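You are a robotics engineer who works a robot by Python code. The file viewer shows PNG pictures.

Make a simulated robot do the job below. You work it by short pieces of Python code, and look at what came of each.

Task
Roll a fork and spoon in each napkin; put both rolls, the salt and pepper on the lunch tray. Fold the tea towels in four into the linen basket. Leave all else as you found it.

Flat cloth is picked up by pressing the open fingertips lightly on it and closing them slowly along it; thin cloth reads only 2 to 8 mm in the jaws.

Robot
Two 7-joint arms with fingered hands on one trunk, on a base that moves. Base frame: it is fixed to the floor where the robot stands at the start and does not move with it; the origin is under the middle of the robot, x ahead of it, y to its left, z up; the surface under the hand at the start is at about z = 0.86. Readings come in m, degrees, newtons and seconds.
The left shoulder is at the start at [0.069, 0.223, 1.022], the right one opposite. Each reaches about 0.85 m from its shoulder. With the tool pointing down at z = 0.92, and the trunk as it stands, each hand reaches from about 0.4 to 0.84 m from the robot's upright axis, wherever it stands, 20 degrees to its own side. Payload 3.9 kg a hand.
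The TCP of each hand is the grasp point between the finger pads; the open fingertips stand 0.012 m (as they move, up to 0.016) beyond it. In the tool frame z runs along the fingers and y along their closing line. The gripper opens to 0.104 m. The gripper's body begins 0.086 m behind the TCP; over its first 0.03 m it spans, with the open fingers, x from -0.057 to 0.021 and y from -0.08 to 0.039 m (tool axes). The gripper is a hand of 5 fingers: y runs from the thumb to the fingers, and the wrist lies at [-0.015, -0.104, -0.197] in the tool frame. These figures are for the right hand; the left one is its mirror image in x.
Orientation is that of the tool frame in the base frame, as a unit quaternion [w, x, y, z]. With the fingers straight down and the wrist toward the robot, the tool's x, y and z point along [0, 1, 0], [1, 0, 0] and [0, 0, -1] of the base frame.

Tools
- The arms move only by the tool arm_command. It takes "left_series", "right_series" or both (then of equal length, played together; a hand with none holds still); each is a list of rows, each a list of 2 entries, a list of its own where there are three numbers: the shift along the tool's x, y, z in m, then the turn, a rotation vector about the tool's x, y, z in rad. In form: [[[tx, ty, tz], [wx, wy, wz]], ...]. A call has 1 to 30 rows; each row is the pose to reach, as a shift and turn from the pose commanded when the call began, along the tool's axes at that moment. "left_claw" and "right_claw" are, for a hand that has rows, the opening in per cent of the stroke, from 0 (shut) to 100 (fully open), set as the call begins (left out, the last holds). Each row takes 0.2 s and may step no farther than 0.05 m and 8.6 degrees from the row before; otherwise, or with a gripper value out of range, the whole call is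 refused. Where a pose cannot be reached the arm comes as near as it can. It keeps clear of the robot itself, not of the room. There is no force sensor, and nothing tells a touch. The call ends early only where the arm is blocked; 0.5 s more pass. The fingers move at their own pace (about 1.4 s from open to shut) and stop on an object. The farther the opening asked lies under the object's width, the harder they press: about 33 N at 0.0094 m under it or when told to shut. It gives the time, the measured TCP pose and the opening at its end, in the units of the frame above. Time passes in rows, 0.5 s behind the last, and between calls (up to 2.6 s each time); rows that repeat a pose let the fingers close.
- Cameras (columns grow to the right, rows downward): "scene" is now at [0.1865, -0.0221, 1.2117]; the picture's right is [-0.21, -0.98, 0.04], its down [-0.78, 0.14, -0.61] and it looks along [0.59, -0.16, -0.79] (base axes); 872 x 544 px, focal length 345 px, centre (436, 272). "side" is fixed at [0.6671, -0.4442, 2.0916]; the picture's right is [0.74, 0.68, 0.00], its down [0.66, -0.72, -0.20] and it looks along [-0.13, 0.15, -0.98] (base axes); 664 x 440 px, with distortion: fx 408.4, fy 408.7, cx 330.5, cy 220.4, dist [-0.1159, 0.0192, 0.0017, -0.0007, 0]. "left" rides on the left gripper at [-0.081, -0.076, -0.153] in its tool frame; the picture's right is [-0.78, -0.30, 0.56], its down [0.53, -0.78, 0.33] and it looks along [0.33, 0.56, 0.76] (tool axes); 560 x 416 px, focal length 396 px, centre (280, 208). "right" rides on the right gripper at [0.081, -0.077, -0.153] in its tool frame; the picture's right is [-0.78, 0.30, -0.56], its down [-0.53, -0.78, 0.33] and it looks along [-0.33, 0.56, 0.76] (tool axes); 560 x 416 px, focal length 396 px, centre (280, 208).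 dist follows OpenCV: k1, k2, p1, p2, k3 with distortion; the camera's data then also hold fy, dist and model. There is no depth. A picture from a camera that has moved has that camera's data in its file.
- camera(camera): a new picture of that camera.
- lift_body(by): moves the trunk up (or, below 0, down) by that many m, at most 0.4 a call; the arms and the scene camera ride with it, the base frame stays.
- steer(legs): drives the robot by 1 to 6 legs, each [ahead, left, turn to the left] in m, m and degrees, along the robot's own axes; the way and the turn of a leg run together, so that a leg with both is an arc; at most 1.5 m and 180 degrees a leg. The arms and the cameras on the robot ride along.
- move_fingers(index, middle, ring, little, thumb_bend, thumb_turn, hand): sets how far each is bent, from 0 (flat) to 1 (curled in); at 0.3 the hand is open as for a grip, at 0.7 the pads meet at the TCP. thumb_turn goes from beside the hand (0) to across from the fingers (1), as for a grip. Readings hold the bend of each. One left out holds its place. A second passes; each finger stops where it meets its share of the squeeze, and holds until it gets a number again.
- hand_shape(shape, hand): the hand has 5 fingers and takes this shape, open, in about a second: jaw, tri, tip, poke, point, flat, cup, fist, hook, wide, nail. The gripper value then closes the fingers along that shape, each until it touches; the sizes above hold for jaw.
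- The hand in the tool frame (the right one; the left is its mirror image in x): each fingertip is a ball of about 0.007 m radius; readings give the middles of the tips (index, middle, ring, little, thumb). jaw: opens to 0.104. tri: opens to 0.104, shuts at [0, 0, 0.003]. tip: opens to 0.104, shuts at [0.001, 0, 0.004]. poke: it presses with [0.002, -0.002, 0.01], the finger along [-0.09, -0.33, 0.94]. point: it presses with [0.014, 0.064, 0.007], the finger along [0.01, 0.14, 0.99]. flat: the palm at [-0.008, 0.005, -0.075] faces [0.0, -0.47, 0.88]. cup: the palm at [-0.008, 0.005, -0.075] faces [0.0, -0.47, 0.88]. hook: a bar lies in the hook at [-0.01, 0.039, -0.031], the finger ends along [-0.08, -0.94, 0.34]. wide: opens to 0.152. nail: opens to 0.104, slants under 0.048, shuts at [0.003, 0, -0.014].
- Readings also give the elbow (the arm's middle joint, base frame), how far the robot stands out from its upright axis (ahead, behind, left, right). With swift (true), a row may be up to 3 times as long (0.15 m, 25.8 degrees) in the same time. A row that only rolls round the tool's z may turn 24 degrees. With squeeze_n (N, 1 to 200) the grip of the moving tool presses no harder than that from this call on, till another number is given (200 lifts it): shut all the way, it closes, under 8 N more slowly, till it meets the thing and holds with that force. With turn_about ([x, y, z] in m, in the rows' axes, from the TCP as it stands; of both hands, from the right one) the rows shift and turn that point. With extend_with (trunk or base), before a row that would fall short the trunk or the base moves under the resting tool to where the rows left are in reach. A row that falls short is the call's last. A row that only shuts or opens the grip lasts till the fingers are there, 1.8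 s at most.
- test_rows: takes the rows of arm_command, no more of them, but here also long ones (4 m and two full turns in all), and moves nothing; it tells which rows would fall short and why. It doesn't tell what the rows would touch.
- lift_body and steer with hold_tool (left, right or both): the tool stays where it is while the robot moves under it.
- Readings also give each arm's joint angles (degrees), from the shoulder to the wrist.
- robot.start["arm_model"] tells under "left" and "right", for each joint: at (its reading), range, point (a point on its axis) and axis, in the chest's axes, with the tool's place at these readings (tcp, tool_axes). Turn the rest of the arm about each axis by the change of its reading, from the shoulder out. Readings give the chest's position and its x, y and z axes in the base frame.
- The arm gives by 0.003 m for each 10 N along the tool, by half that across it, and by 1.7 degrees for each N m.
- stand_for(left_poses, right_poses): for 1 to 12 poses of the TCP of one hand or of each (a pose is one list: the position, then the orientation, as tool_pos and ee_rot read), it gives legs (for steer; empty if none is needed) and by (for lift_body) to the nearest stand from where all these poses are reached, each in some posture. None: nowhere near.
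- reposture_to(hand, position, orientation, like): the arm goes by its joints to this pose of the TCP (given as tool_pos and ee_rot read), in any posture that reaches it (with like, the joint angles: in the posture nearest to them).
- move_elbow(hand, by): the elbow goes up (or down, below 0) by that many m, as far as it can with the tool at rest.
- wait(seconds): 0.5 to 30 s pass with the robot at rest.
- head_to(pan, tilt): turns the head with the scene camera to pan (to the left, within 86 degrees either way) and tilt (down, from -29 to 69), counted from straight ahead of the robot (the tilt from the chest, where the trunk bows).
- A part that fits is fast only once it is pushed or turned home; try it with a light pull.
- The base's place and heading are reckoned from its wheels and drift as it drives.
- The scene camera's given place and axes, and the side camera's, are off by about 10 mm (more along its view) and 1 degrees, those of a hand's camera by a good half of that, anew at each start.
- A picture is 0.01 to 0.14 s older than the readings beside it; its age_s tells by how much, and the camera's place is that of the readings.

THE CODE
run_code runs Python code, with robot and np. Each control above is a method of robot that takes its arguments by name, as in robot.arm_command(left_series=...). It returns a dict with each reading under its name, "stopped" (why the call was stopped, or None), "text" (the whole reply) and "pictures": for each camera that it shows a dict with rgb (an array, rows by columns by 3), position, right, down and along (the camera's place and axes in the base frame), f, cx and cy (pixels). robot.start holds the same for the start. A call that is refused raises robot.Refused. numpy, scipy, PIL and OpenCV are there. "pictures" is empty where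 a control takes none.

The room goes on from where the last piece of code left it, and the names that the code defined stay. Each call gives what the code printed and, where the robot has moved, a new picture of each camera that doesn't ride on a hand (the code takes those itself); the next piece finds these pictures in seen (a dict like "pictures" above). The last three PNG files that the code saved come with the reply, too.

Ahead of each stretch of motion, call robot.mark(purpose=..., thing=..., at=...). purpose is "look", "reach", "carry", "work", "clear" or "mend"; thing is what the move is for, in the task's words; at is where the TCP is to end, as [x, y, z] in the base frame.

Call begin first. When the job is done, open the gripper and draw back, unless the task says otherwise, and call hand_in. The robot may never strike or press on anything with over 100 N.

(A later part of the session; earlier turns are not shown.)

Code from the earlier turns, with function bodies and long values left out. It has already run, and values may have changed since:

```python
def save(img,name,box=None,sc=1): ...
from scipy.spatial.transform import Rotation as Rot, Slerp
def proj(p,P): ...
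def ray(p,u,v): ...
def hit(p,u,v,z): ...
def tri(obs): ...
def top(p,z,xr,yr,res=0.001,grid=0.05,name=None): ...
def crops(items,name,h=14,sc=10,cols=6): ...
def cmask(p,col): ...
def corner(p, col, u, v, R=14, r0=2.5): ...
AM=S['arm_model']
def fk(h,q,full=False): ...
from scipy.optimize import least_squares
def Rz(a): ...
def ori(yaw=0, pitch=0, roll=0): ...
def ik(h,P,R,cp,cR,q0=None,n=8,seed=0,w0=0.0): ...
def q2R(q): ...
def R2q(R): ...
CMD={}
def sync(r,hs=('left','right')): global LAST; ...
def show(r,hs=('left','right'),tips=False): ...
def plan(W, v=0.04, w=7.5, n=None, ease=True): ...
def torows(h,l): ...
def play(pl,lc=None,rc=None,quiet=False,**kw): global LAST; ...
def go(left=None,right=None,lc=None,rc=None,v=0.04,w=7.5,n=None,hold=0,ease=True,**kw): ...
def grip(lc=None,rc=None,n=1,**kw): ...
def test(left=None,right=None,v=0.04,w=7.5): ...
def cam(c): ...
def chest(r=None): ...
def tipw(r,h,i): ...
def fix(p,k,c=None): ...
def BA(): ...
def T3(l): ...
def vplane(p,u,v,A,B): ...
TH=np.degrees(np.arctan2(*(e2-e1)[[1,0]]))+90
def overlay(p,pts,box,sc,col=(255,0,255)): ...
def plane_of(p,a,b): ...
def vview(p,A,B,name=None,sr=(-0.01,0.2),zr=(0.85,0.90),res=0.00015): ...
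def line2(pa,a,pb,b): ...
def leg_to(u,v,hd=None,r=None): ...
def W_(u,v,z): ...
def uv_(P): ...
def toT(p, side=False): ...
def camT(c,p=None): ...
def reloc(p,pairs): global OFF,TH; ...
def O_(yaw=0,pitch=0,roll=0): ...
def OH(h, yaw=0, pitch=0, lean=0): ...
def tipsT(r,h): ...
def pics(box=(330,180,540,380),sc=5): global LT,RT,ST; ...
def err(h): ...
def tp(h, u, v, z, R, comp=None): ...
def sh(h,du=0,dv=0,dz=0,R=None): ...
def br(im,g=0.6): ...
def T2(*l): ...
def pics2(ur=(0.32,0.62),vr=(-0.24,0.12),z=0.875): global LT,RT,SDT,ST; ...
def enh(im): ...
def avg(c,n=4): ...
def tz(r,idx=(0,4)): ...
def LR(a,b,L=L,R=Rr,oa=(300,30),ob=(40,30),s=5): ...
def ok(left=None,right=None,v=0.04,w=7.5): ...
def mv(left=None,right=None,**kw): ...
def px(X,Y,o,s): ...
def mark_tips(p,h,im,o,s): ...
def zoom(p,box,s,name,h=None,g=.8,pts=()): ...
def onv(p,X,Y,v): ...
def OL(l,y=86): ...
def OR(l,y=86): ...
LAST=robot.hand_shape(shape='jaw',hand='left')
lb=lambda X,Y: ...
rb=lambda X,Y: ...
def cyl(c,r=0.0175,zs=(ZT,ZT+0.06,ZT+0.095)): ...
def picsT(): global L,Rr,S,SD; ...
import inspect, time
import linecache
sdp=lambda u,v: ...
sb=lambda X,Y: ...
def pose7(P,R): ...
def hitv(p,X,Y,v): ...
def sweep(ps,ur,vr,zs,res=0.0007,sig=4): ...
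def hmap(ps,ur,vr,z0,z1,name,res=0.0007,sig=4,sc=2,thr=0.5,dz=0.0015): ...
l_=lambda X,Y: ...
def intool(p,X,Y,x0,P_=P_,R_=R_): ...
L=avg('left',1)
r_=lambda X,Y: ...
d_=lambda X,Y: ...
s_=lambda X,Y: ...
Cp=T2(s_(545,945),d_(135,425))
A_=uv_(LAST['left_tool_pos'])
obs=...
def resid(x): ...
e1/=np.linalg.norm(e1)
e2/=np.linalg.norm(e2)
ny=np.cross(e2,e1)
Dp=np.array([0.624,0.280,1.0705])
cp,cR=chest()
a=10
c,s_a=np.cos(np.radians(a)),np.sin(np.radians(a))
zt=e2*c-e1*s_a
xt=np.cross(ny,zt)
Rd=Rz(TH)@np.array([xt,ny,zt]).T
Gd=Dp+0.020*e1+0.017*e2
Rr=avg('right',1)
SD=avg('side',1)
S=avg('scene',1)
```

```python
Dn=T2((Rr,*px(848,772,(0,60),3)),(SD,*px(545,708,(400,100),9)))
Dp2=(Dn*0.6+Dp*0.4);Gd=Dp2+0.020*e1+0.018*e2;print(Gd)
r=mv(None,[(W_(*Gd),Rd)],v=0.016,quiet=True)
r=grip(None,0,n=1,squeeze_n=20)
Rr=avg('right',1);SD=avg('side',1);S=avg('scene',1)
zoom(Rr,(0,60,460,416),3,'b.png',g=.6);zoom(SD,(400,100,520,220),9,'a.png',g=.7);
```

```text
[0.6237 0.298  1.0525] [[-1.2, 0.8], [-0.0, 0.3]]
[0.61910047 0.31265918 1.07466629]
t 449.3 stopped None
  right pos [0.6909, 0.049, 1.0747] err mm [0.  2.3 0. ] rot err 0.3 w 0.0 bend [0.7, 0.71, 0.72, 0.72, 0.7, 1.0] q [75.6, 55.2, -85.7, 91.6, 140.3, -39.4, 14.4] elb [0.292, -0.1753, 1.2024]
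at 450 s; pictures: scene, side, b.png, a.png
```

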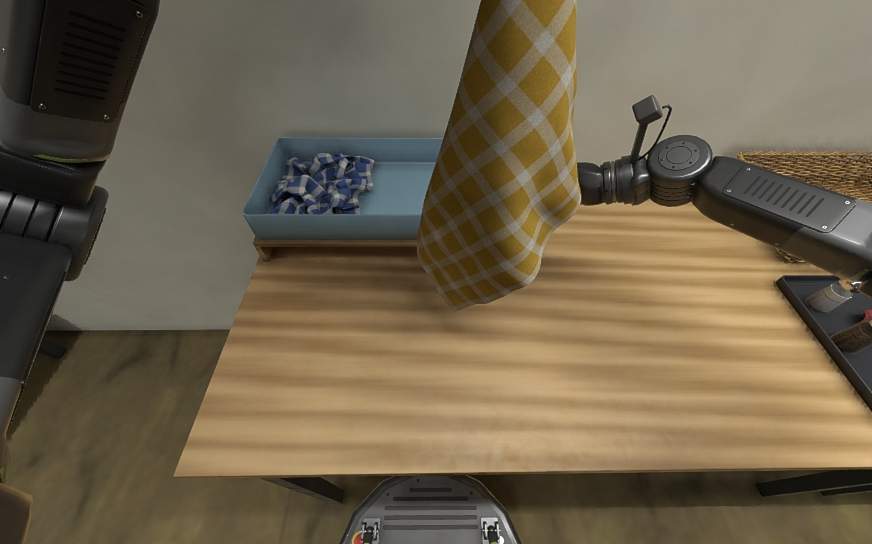

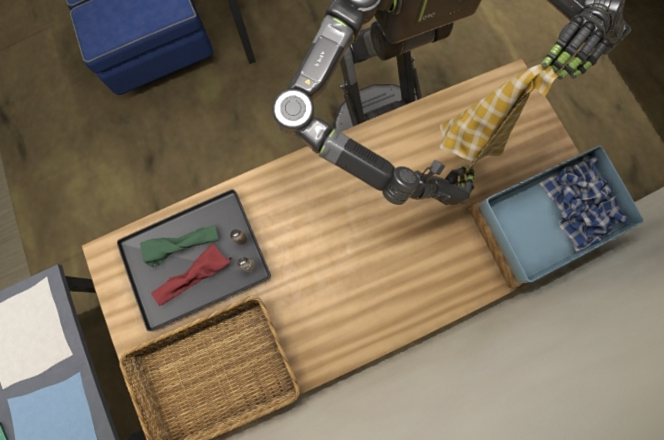

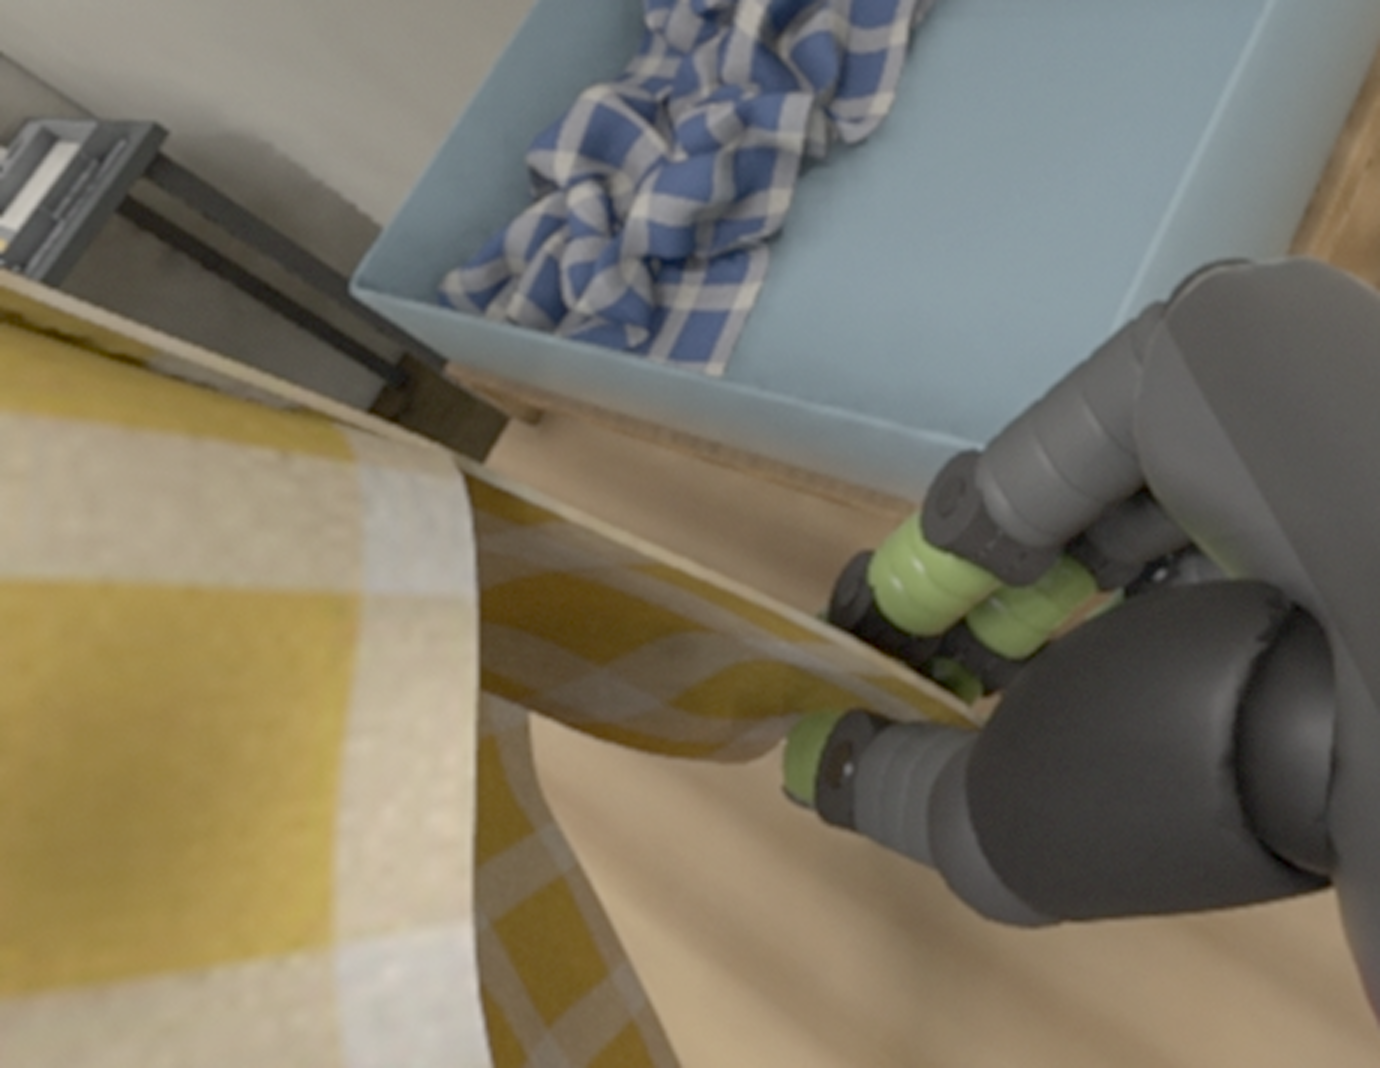

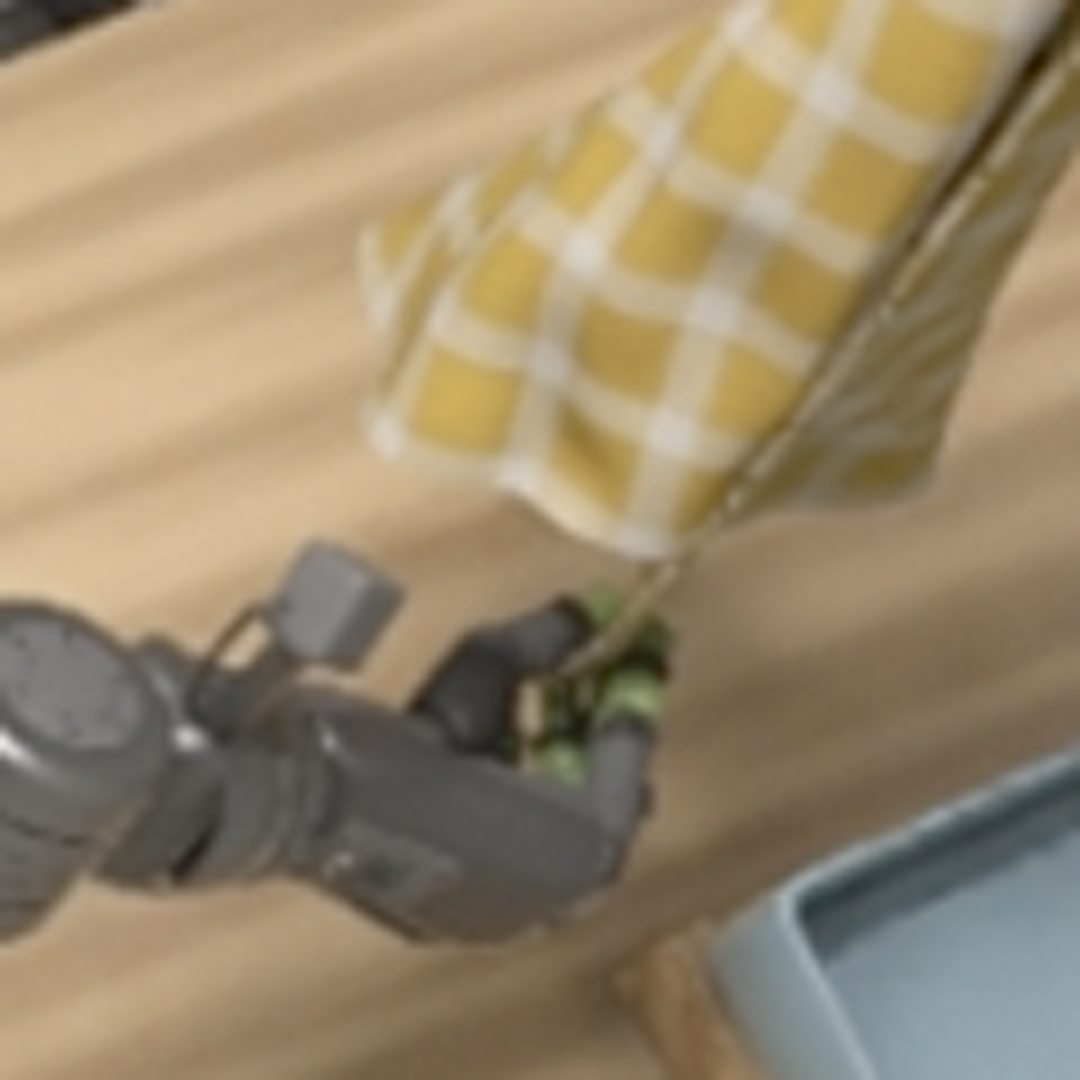

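```python
from scipy.spatial.transform import Slerp
def rsl(Ra,Rb,t): return Slerp([0,1],Rot.from_matrix([Ra,Rb]))([t]).as_matrix()[0]
A0=uv_(CMD['left'][0]);D0=uv_(CMD['right'][0]);A1=np.array([0.61,0.53,1.25]);D1=np.array([0.61,0.15,1.25])
RL1=OH('left',65,50,0);RR1=OH('right',10,30,-15)
WL=[];WR=[]
for t in(0.25,0.5,0.75,1):
    m=(A0+D0)/2*(1-t)+(A1+D1)/2*t;d_=(A0-D0)*(1-t)+(A1-D1)*t;d_*=(0.384 if t<1 else 0.38)/np.linalg.norm(d_)
    WL.append((W_(*(m+d_/2)),rsl(CMD['left'][1],RL1,t)));WR.append((W_(*(m-d_/2)),rsl(CMD['right'][1],RR1,t)))
cp,cR=chest()
for h,W in(('left',WL),('right',WR)):
    o=ik(h,*W[-1],cp,cR,q0=LAST[h+'_joint angles'],n=1);print(h,round(o[0],2),round(o[1]),o[2].round(),uv_(o[3]).round(2))
robot.mark(purpose='work',thing='yellow tea towel, spread by two corners',at=W_(*D1).tolist())
r=mv(WL,WR,v=0.022,w=6)
S=avg('scene',1);L=avg('left',1);Rr=avg('right',1);SD=avg('side',1)
save(br(S['rgb'],.7),'c.png',box=(250,0,750,400),sc=3);save(br(np.hstack([L['rgb'],Rr['rgb']]),.7),'b.png',sc=1.6);zoom(SD,(370,20,640,250),5,'a.png',g=.7);
```

```text
left 7.81 0 [ 57. -23. -22.  56.  71. 115. 130.] [0.41 0.52 1.1 ]
right 11.44 0 [  62.  -23.   54.   56.  164. -115.  166.] [0.42 0.32 1.12]
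left hand would fall short: row 15, 16, 17, 18, 19, 20, 21, 22, 23, 24, 25 (row 15: joint 5, 6 at its end (1 is at the shoulder); short by 0.006 m and 3.0 degrees; no clear posture reaches the last pose from here; it does with the base 0.0 m ahead and -0.2 to the left; with extend_with the robot looks for a place from which the rows are in reach)
right hand would fall short: row 9, 10, 11, 12, 13, 14, 15, 16, 17, 18, 19, 20, 21, 22, 23, 24, 25 (row 9: joint 6 at its end (1 is at the shoulder); short by 0.005 m and 2.0 degrees; the last pose is in reach with the trunk moved by -0.35 m; with extend_with the robot looks for a place from which the rows are in reach)
left fingertips at the last pose, as now bent (base frame): [[0.767, 0.258, 1.245], [0.766, 0.251, 1.262], [0.773, 0.251, 1.278], [0.784, 0.241, 1.292], [0.76, 0.251, 1.254]]
right fingertips at the last pose, as now bent (base frame): [[0.615, -0.095, 1.257], [0.612, -0.102, 1.247], [0.609, -0.107, 1.226], [0.614, -0.105, 1.207], [0.619, -0.107, 1.254]]
Traceback (most recent call last):
  File "code173", line 14, in <module>
    r=mv(WL,WR,v=0.022,w=6)
  File "code92", line 9, in mv
    if not ok(left,right): raise RuntimeError('not in reach')
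                           ^^^^^^^^^^^^^^^^^^^^^^^^^^^^^^^^^^
RuntimeError: not in reach
at 450 s; pictures: scene, side
```

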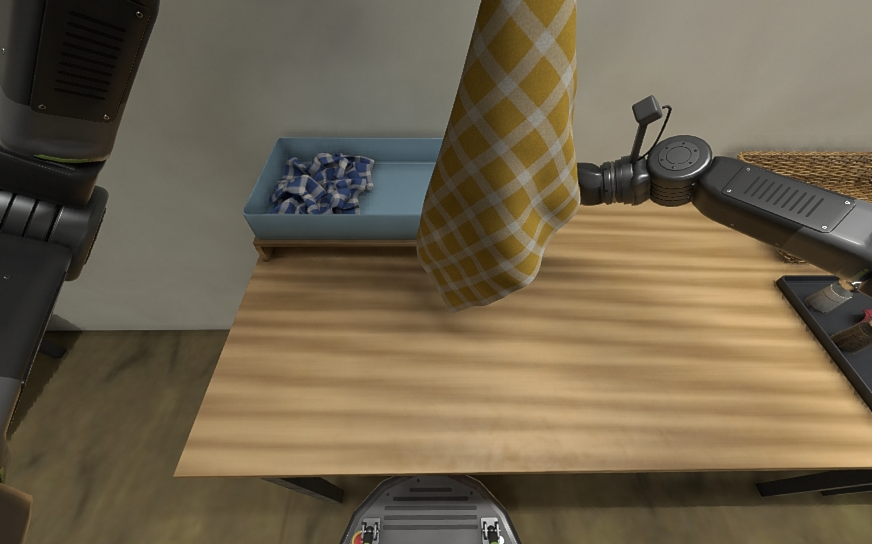

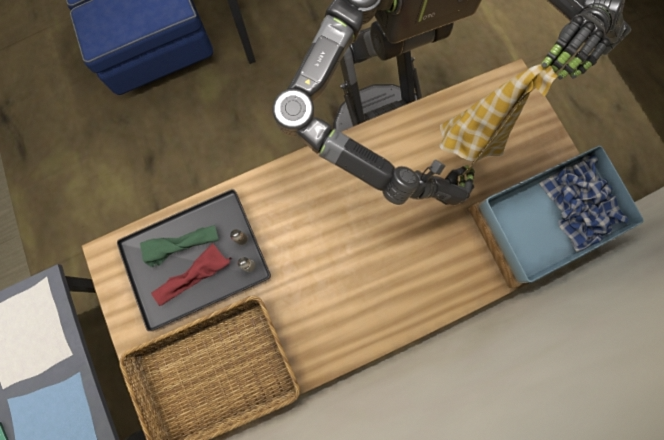

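```python
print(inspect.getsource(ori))
import re
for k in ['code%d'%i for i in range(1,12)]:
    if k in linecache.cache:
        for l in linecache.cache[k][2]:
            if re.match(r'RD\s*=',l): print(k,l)
import types
used=set()
for n,f in list(globals().items()):
    if isinstance(f,types.FunctionType) and f.__code__.co_filename.startswith('code') and f.__name__!='<lambda>':
        def names(co):
            s=set(co.co_names)
            for c_ in co.co_consts:
                if isinstance(c_,types.CodeType): s|=names(c_)
            return s
        used|={x for x in names(f.__code__) if x in globals() and not callable(globals()[x]) and not isinstance(globals()[x],types.ModuleType)}
print(sorted(used))
```

```text
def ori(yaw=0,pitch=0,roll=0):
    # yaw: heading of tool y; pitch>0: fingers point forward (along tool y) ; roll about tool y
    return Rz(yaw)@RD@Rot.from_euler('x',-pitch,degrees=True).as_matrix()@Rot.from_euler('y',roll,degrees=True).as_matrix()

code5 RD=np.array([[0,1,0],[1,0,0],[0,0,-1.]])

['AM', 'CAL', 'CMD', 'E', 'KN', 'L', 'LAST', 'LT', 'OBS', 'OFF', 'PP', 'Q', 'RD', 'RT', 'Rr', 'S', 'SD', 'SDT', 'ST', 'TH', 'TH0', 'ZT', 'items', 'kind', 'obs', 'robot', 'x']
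at 450 s; pictures: none, as the robot has not moved
```

```python
RD=np.array([[0,1,0],[1,0,0],[0,0,-1.]])
def ori(yaw=0,pitch=0,roll=0):
    return Rz(yaw)@np.array([[0,1,0],[1,0,0],[0,0,-1.]])@Rot.from_euler('x',-pitch,degrees=True).as_matrix()@Rot.from_euler('y',roll,degrees=True).as_matrix()
RL1=OH('left',65,50,0);RR1=OH('right',10,30,-15)
WL=[];WR=[]
for t in(0.25,0.5,0.75,1):
    m=(A0+D0)/2*(1-t)+(A1+D1)/2*t;d_=(A0-D0)*(1-t)+(A1-D1)*t;d_*=(0.384 if t<1 else 0.38)/np.linalg.norm(d_)
    WL.append((W_(*(m+d_/2)),rsl(CMD['left'][1],RL1,t)));WR.append((W_(*(m-d_/2)),rsl(CMD['right'][1],RR1,t)))
for h,W in(('left',WL),('right',WR)):
    o=ik(h,*W[-1],cp,cR,q0=LAST[h+'_joint angles'],n=1);print(h,round(o[0],2),round(o[1]),o[2].round(),uv_(o[3]).round(2))
robot.mark(purpose='work',thing='yellow tea towel, spread by two corners',at=W_(*D1).tolist())
r=mv(WL,WR,v=0.022,w=6)
S=avg('scene',1);L=avg('left',1);Rr=avg('right',1);SD=avg('side',1)
save(br(S['rgb'],.7),'c.png',box=(250,0,750,400),sc=3);save(br(np.hstack([L['rgb'],Rr['rgb']]),.7),'b.png',sc=1.6);zoom(SD,(370,20,640,250),5,'a.png',g=.7);
```

```text
left 0.0 35 [ 54.  51. -32. 109. 110. -41. -28.] [0.33 0.9  1.14]
right 0.0 24 [ 77.  80. -54. 120.  77. -46.  37.] [ 0.22 -0.12  1.25]
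t 453.7 stopped None
  left pos [0.7677, 0.2515, 1.2519] err mm [-0.7  1.5  1.9] rot err 0.2 w 0.0001 bend [0.68, 0.73, 0.72, 0.72, 0.7, 1.0] q [53.5, 50.8, -31.2, 110.1, 109.4, -41.4, -27.6] elb [0.6563, 0.701, 1.1381]
  right pos [0.6174, -0.0954, 1.2505] err mm [-0.9  3.7  0.5] rot err 0.2 w 0.0 bend [0.7, 0.72, 0.72, 0.72, 0.7, 1.0] q [102.4, 81.9, -81.1, 120.6, 77.6, -42.3, 39.7] elb [0.1421, -0.1836, 1.2713]
at 454 s; pictures: scene, side, c.png, b.png, a.png
```

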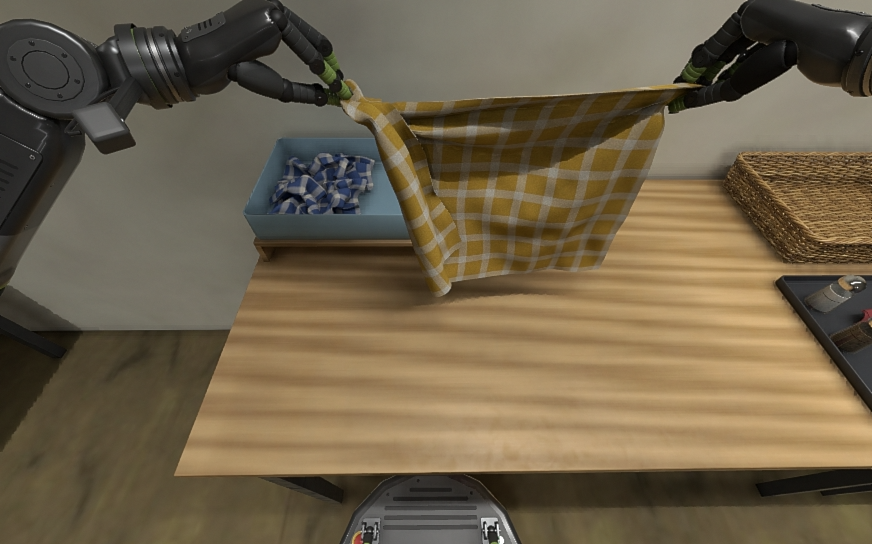

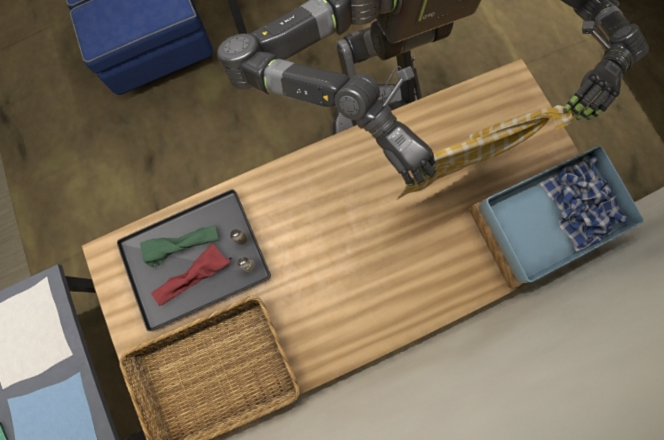

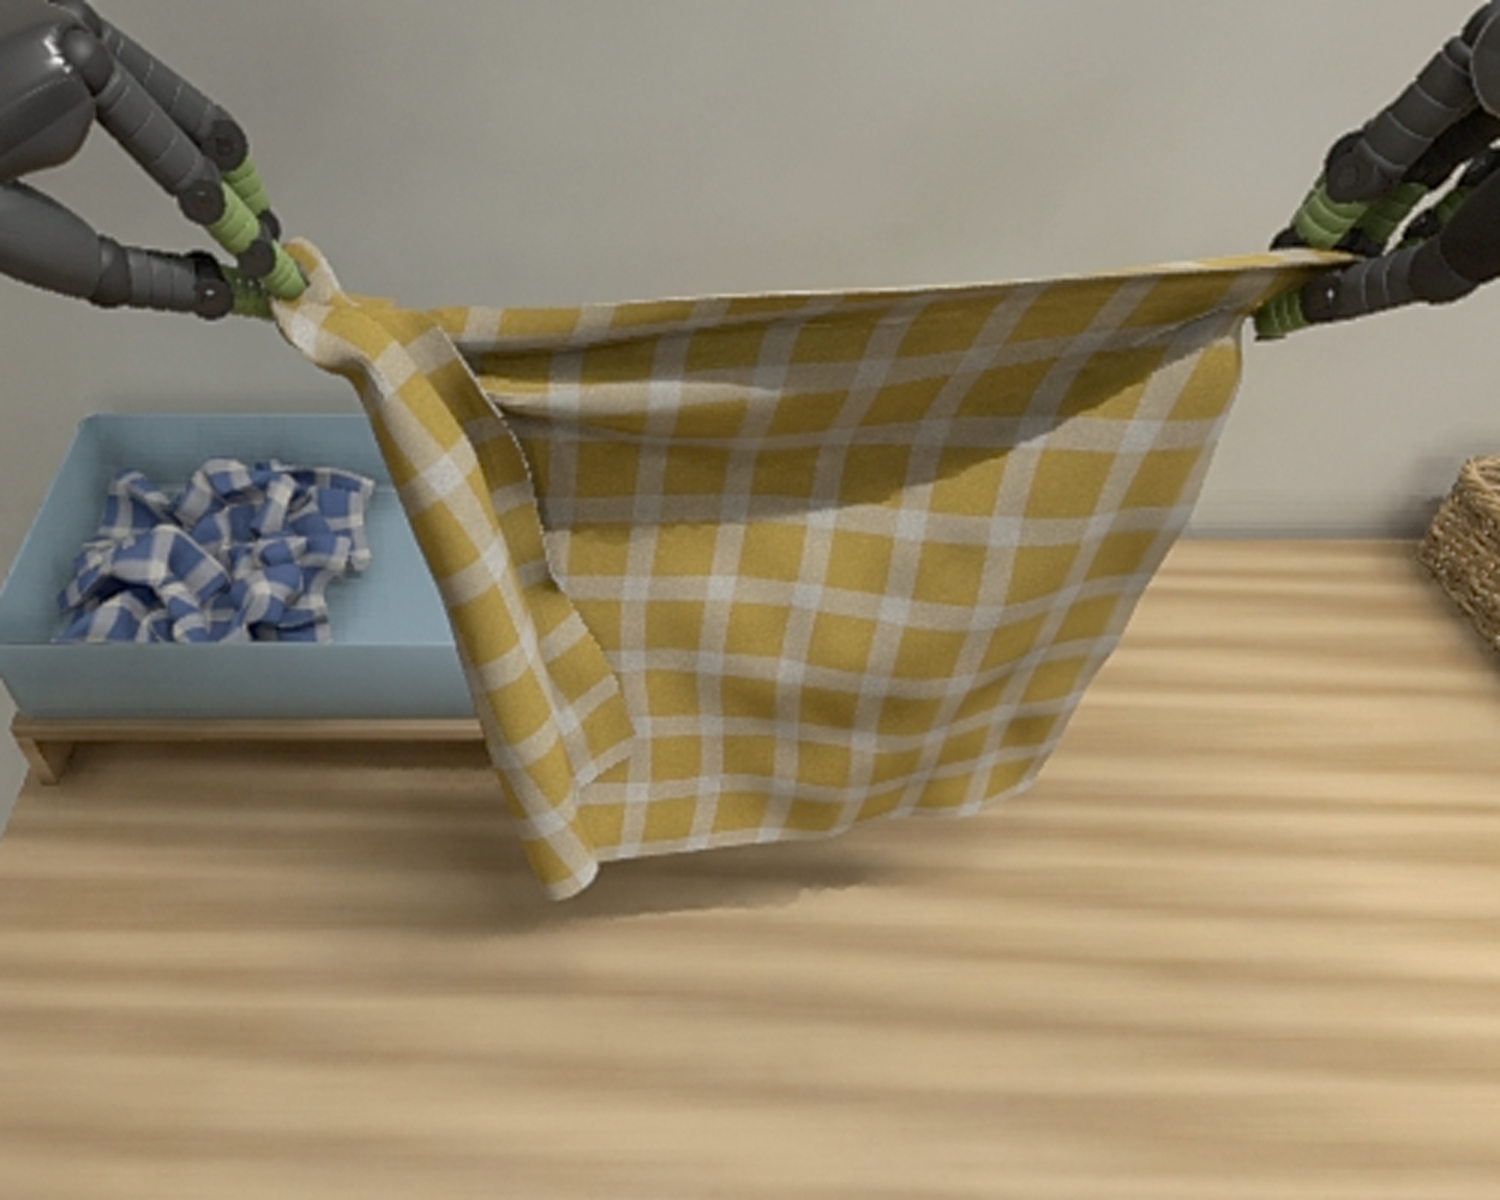

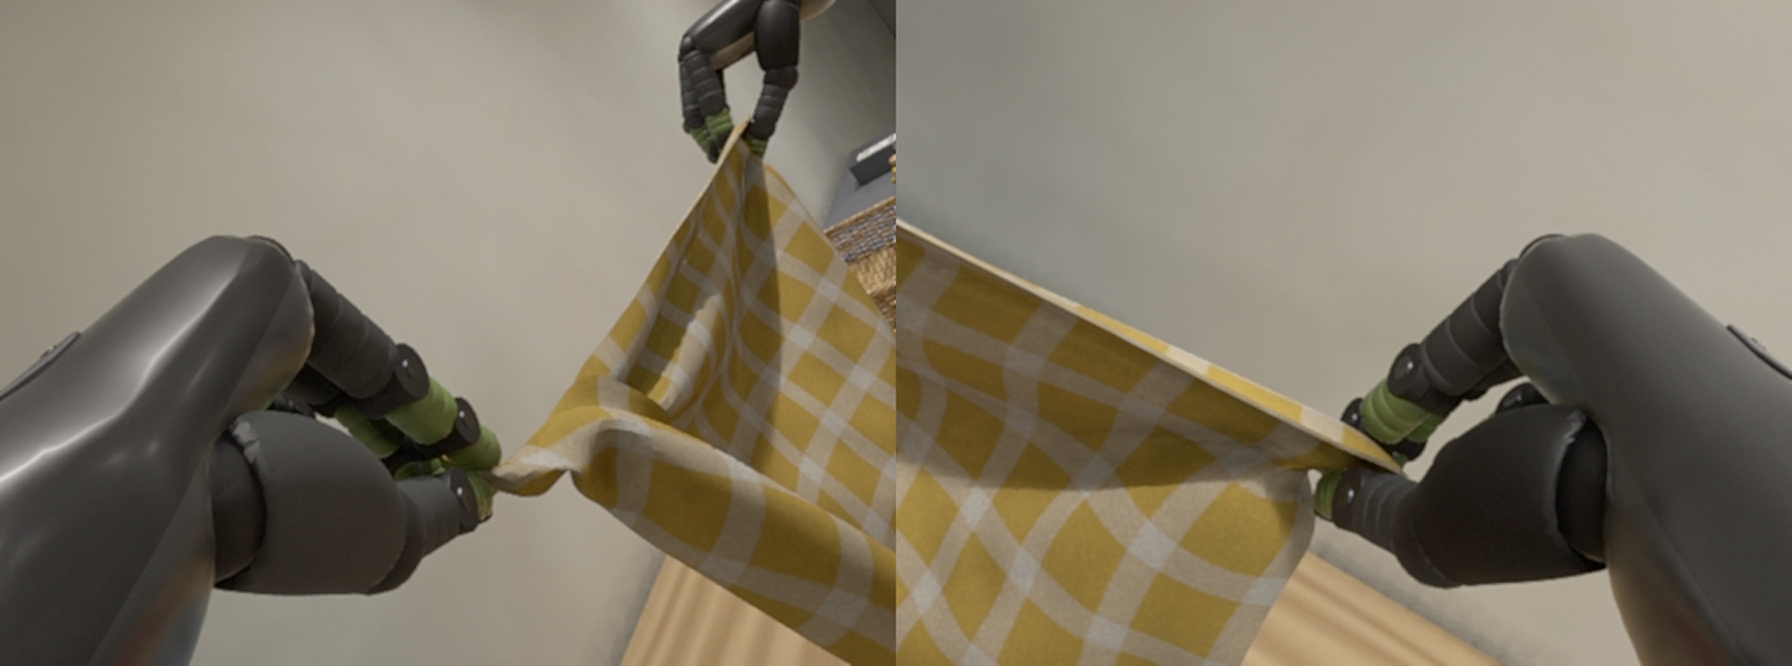

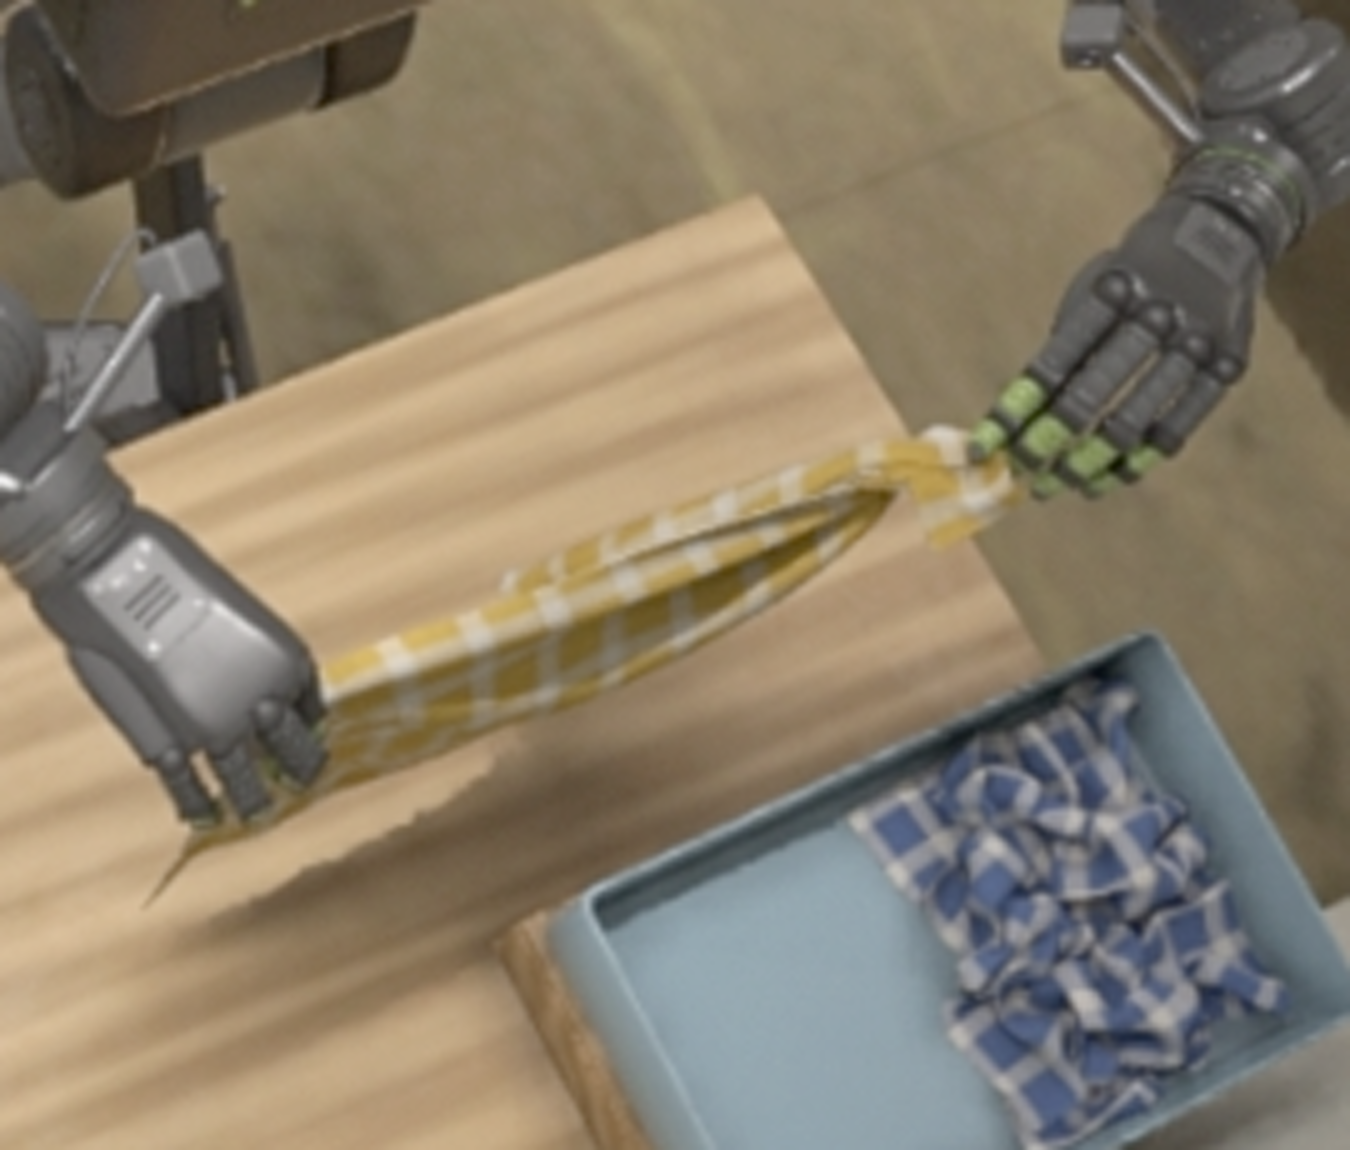

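```python
def chest_at(u,v,hd=0,dz=0):
    Rb=Rz(TH+hd);return W_(u,v,1.249+dz)+Rb@np.array([-0.027,0,0]),Rb
Q0={'left':np.array([65,35,-70,95,45,-60,40.]),'right':np.array([85,35,-95,95,45,-60,50.])}
def feas(base,poses,verbose=False):
    cp,cR=chest_at(*base);worst=99;out=[]
    for h,l in poses.items():
        q=Q0[h]
        for P,R in l:
            e,mg,q,el=ik(h,W_(*P),R,cp,cR,q0=q,n=1);m=mg if e<0.15 else -e;worst=min(worst,m);out.append((h[0],round(float(m))))
            if verbose: print(h,P,round(float(m)),q.round(),uv_(el).round(2))
    return worst,out
un,uf,vc=0.45,0.725,0.05
def fold1(far,near,yf=0,yn=0,sgn=1,pf=10):
    o={far:[],near:[]}
    for dv,z in((0.2,0.872),(0,1.05),(-0.2,0.878)):
        o[far].append(((uf,vc+sgn*dv,z),OH(far,yf,pf if z>0.875 else 1,0)));o[near].append(((un,vc+sgn*dv,z),OH(near,yn,pf if z>0.875 else 1,0)))
    return o
for b in[(0.10,0.05,0),(0.10,0.05,-15),(0.10,0.10,-25),(0.08,0.10,-25),(0.10,0.15,-35),(0.13,0.12,-30),(0.06,0.05,-25)]:
    print(b,feas(b,fold1('left','right')),feas(b,fold1('left','right',sgn=-1))[0])
```

```text
(0.1, 0.05, 0) (np.float64(-3.0940117044202213), [('l', 54), ('l', 35), ('l', -3), ('r', 8), ('r', 11), ('r', 9)]) -4.176148721049172
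(0.1, 0.05, -15) (np.float64(-1.1315449908654234), [('l', 57), ('l', 31), ('l', 14), ('r', -1), ('r', 17), ('r', 19)]) -0.7106733347002309
(0.1, 0.1, -25) (np.float64(-0.19766093541391536), [('l', 48), ('l', 28), ('l', 18), ('r', 0), ('r', 15), ('r', 26)]) 1.271336305277341
(0.08, 0.1, -25) (np.float64(-0.6240972370144621), [('l', 53), ('l', 29), ('l', 14), ('r', -1), ('r', 18), ('r', 30)]) -14.335481399585346
(0.1, 0.15, -35) (np.float64(1.4722686628633568), [('l', 41), ('l', 21), ('l', 23), ('r', 1), ('r', 22), ('r', 36)]) 2.7474288586875772
(0.13, 0.12, -30) (np.float64(1.5108821422745855), [('l', 38), ('l', 18), ('l', 25), ('r', 2), ('r', 14), ('r', 25)]) 2.386113243877702
(0.06, 0.05, -25) (np.float64(-4.255817428725368), [('l', 58), ('l', 32), ('l', 26), ('r', -4), ('r', 16), ('r', 33)]) -3.4956790829717246
at 454 s; pictures: none, as the robot has not moved
```

```python
import itertools
res=[]
def fold1b(un,uf,vc,yf,yn):
    o={'left':[],'right':[]}
    for dv,z,lf in((0.2,0.872,0),(0,1.05,0),(-0.2,0.878,0)):
        o['left'].append(((uf,vc+dv,z),OH('left',yf,10 if z>0.875 else 1,0)));o['right'].append(((un,vc+dv,z),OH('right',yn,10 if z>0.875 else 1,0)))
    return o
t0=time.time()
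for bu,bv,bh in itertools.product((0.06,0.11,0.16),(0.14,0.20,0.26,0.32),(-25,-35,-45)):
    w,o=feas((bu,bv,bh),fold1b(0.45,0.745,0.05,10,15));res.append((round(float(w),1),bu,bv,bh,o))
    if time.time()-t0>50: break
res.sort(key=lambda a:-a[0])
for a in res[:8]: print(a)
feas(res[0][1:4],fold1b(0.45,0.745,0.05,10,15),True)
```

```text
(17.4, 0.16, 0.26, -45, [('l', 32), ('l', 18), ('l', 17), ('r', 20), ('r', 19), ('r', 53)])
(11.4, 0.16, 0.2, -45, [('l', 28), ('l', 16), ('l', 35), ('r', 11), ('r', 16), ('r', 44)])
(9.4, 0.16, 0.2, -35, [('l', 35), ('l', 22), ('l', 18), ('r', 16), ('r', 9), ('r', 36)])
(7.0, 0.11, 0.2, -45, [('l', 38), ('l', 23), ('l', 33), ('r', 7), ('r', 27), ('r', 51)])
(6.8, 0.16, 0.14, -35, [('l', 33), ('l', 20), ('l', 33), ('r', 7), ('r', 10), ('r', 29)])
(4.8, 0.11, 0.14, -25, [('l', 52), ('l', 35), ('l', 5), ('r', 10), ('r', 14), ('r', 30)])
(4.2, 0.11, 0.14, -35, [('l', 44), ('l', 28), ('l', 30), ('r', 4), ('r', 21), ('r', 38)])
(4.2, 0.16, 0.14, -25, [('l', 41), ('l', 27), ('l', 17), ('r', 11), ('r', 4), ('r', 22)])
left (0.745, 0.25, 0.872) 32 [ 40.  72. -66. 112.  27. -68.  89.] [0.6  0.57 1.16]
left (0.745, 0.05, 1.05) 18 [ 72.  43. -69. 101.  31. -97.  82.] [0.65 0.39 1.18]
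left (0.745, -0.15000000000000002, 0.878) 17 [ 68.  -6. -73.  21.  16. -60.  81.] [0.5  0.16 1.13]
right (0.45, 0.25, 0.872) 20 [  55.   -3. -101.  109.   23.  -71.   58.] [ 0.22 -0.07  1.06]
right (0.45, 0.05, 1.05) 19 [ 70.  29. -75. 125.  53. -64.  35.] [ 0.11 -0.2   1.16]
right (0.45, -0.15000000000000002, 0.878) 53 [ 48.  39. -64.  91.  74. -43. -22.] [ 0.02 -0.18  1.08]
at 454 s; pictures: none, as the robot has not moved
```

```python
def Rv(a,R): # turn about the table's v axis; a>0 turns 'toward the robot' into 'down'
    return Rz(TH)@Rot.from_euler('y',-a,degrees=True).as_matrix()@Rz(-TH)@R
RLh=Rv(65,OH('left',90,45,0));print((Rz(-TH)@RLh).T.round(2))
print(feas((0.11,0.08,0),{'left':[((0.66,0.245,1.24),RLh),((0.66,0.245,1.17),RLh),((0.50,0.245,1.03),Rv(55,OH('left',85,35,0))),((0.58,0.245,0.99),Rv(30,OH('left',85,35,0))),((0.65,0.245,0.878),Rv(10,OH('left',80,30,0)))],
 'right':[((0.66,-0.14,1.24),OH('right',10,20,-10)),((0.66,-0.14,1.17),OH('right',10,15,-10)),((0.50,-0.14,1.03),OH('right',10,0,-10)),((0.65,-0.14,0.878),OH('right',10,-15,-10))]},True))
robot.mark(purpose='carry',thing='yellow tea towel',at=W_(0.66,-0.14,1.24).tolist())
r=robot.steer(legs=[leg_to(0.11,0.08,hd=TH)]);sync(r);print(r['time'],r['stopped'],uv_([*r['robot x, y, heading'][:2],0]),r['robot x, y, heading'][2]-TH,uv_(r['left_tool_pos']),uv_(r['right_tool_pos']))
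r=mv([(W_(0.66,0.245,1.24),RLh)],[(W_(0.66,-0.14,1.24),OH('right',8,22,-10))],v=0.012,w=6)
S=avg('scene',1);L=avg('left',1);Rr=avg('right',1);SD=avg('side',1)
save(br(S['rgb'],.7),'c.png',box=(200,0,700,400),sc=3);save(br(np.hstack([L['rgb'],Rr['rgb']]),.7),'b.png',sc=1.6);zoom(SD,(250,100,560,330),5,'a.png',g=.7);
```

```text
[[ 0.42  0.    0.91]
 [-0.64 -0.71  0.3 ]
 [ 0.64 -0.71 -0.3 ]]
left (0.66, 0.245, 1.24) 56 [ 90.  55. -85.  79.  -8.  59.  33.] [0.32 0.56 1.25]
left (0.66, 0.245, 1.17) 55 [ 72.  54. -69.  79. -18.  60.  32.] [0.32 0.56 1.19]
left (0.5, 0.245, 1.03) 27 [ 37.  76. -62. 117.  -7.  33.  14.] [0.18 0.62 1.18]
left (0.58, 0.245, 0.99) 51 [ 49.  60. -65.  93. -28.  45.  58.] [0.26 0.58 1.14]
left (0.65, 0.245, 0.878) 57 [ 50.  39. -65.  59. -39.  56.  73.] [0.33 0.5  1.09]
right (0.66, -0.14, 1.24) 39 [ 91.  58. -67. 105.  70. -62.  41.] [ 0.31 -0.41  1.26]
right (0.66, -0.14, 1.17) 38 [ 83.  58. -66. 106.  67. -61.  42.] [ 0.31 -0.41  1.23]
right (0.5, -0.14, 1.03) 12 [ 62.  73. -65. 132.  60. -63.  56.] [ 0.23 -0.45  1.2 ]
right (0.65, -0.14, 0.878) 53 [ 59.  41. -68.  78.  66. -62.  28.] [ 0.35 -0.35  1.12]
(np.float64(11.922439596304088), [('l', 56), ('l', 55), ('l', 27), ('l', 51), ('l', 57), ('r', 39), ('r', 38), ('r', 12), ('r', 53)])
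457.4 None [0.11352819 0.0721105  0.        ] -0.23600571012580218 [0.5873606 0.1758977 1.2531   ] [ 0.5874793  -0.20415576  1.251     ]
t 460.6 stopped None
  left pos [0.7028, -0.0299, 1.2381] err mm [ 1.1  1.7 -1.9] rot err 0.2 w 0.0001 bend [0.68, 0.73, 0.72, 0.72, 0.7, 1.0] q [54.9, 36.2, -16.2, 80.3, 121.4, -79.3, -116.8] elb [0.5162, 0.3095, 1.114]
  right pos [0.5517, -0.3848, 1.2393] err mm [ 2.   0.5 -0.7] rot err 0.4 w 0.0 bend [0.7, 0.72, 0.72, 0.72, 0.7, 1.0] q [103.0, 59.6, -82.2, 108.5, 67.3, -56.3, 50.5] elb [0.1089, -0.5023, 1.295]
at 461 s; pictures: scene, side, c.png, b.png, a.png
```

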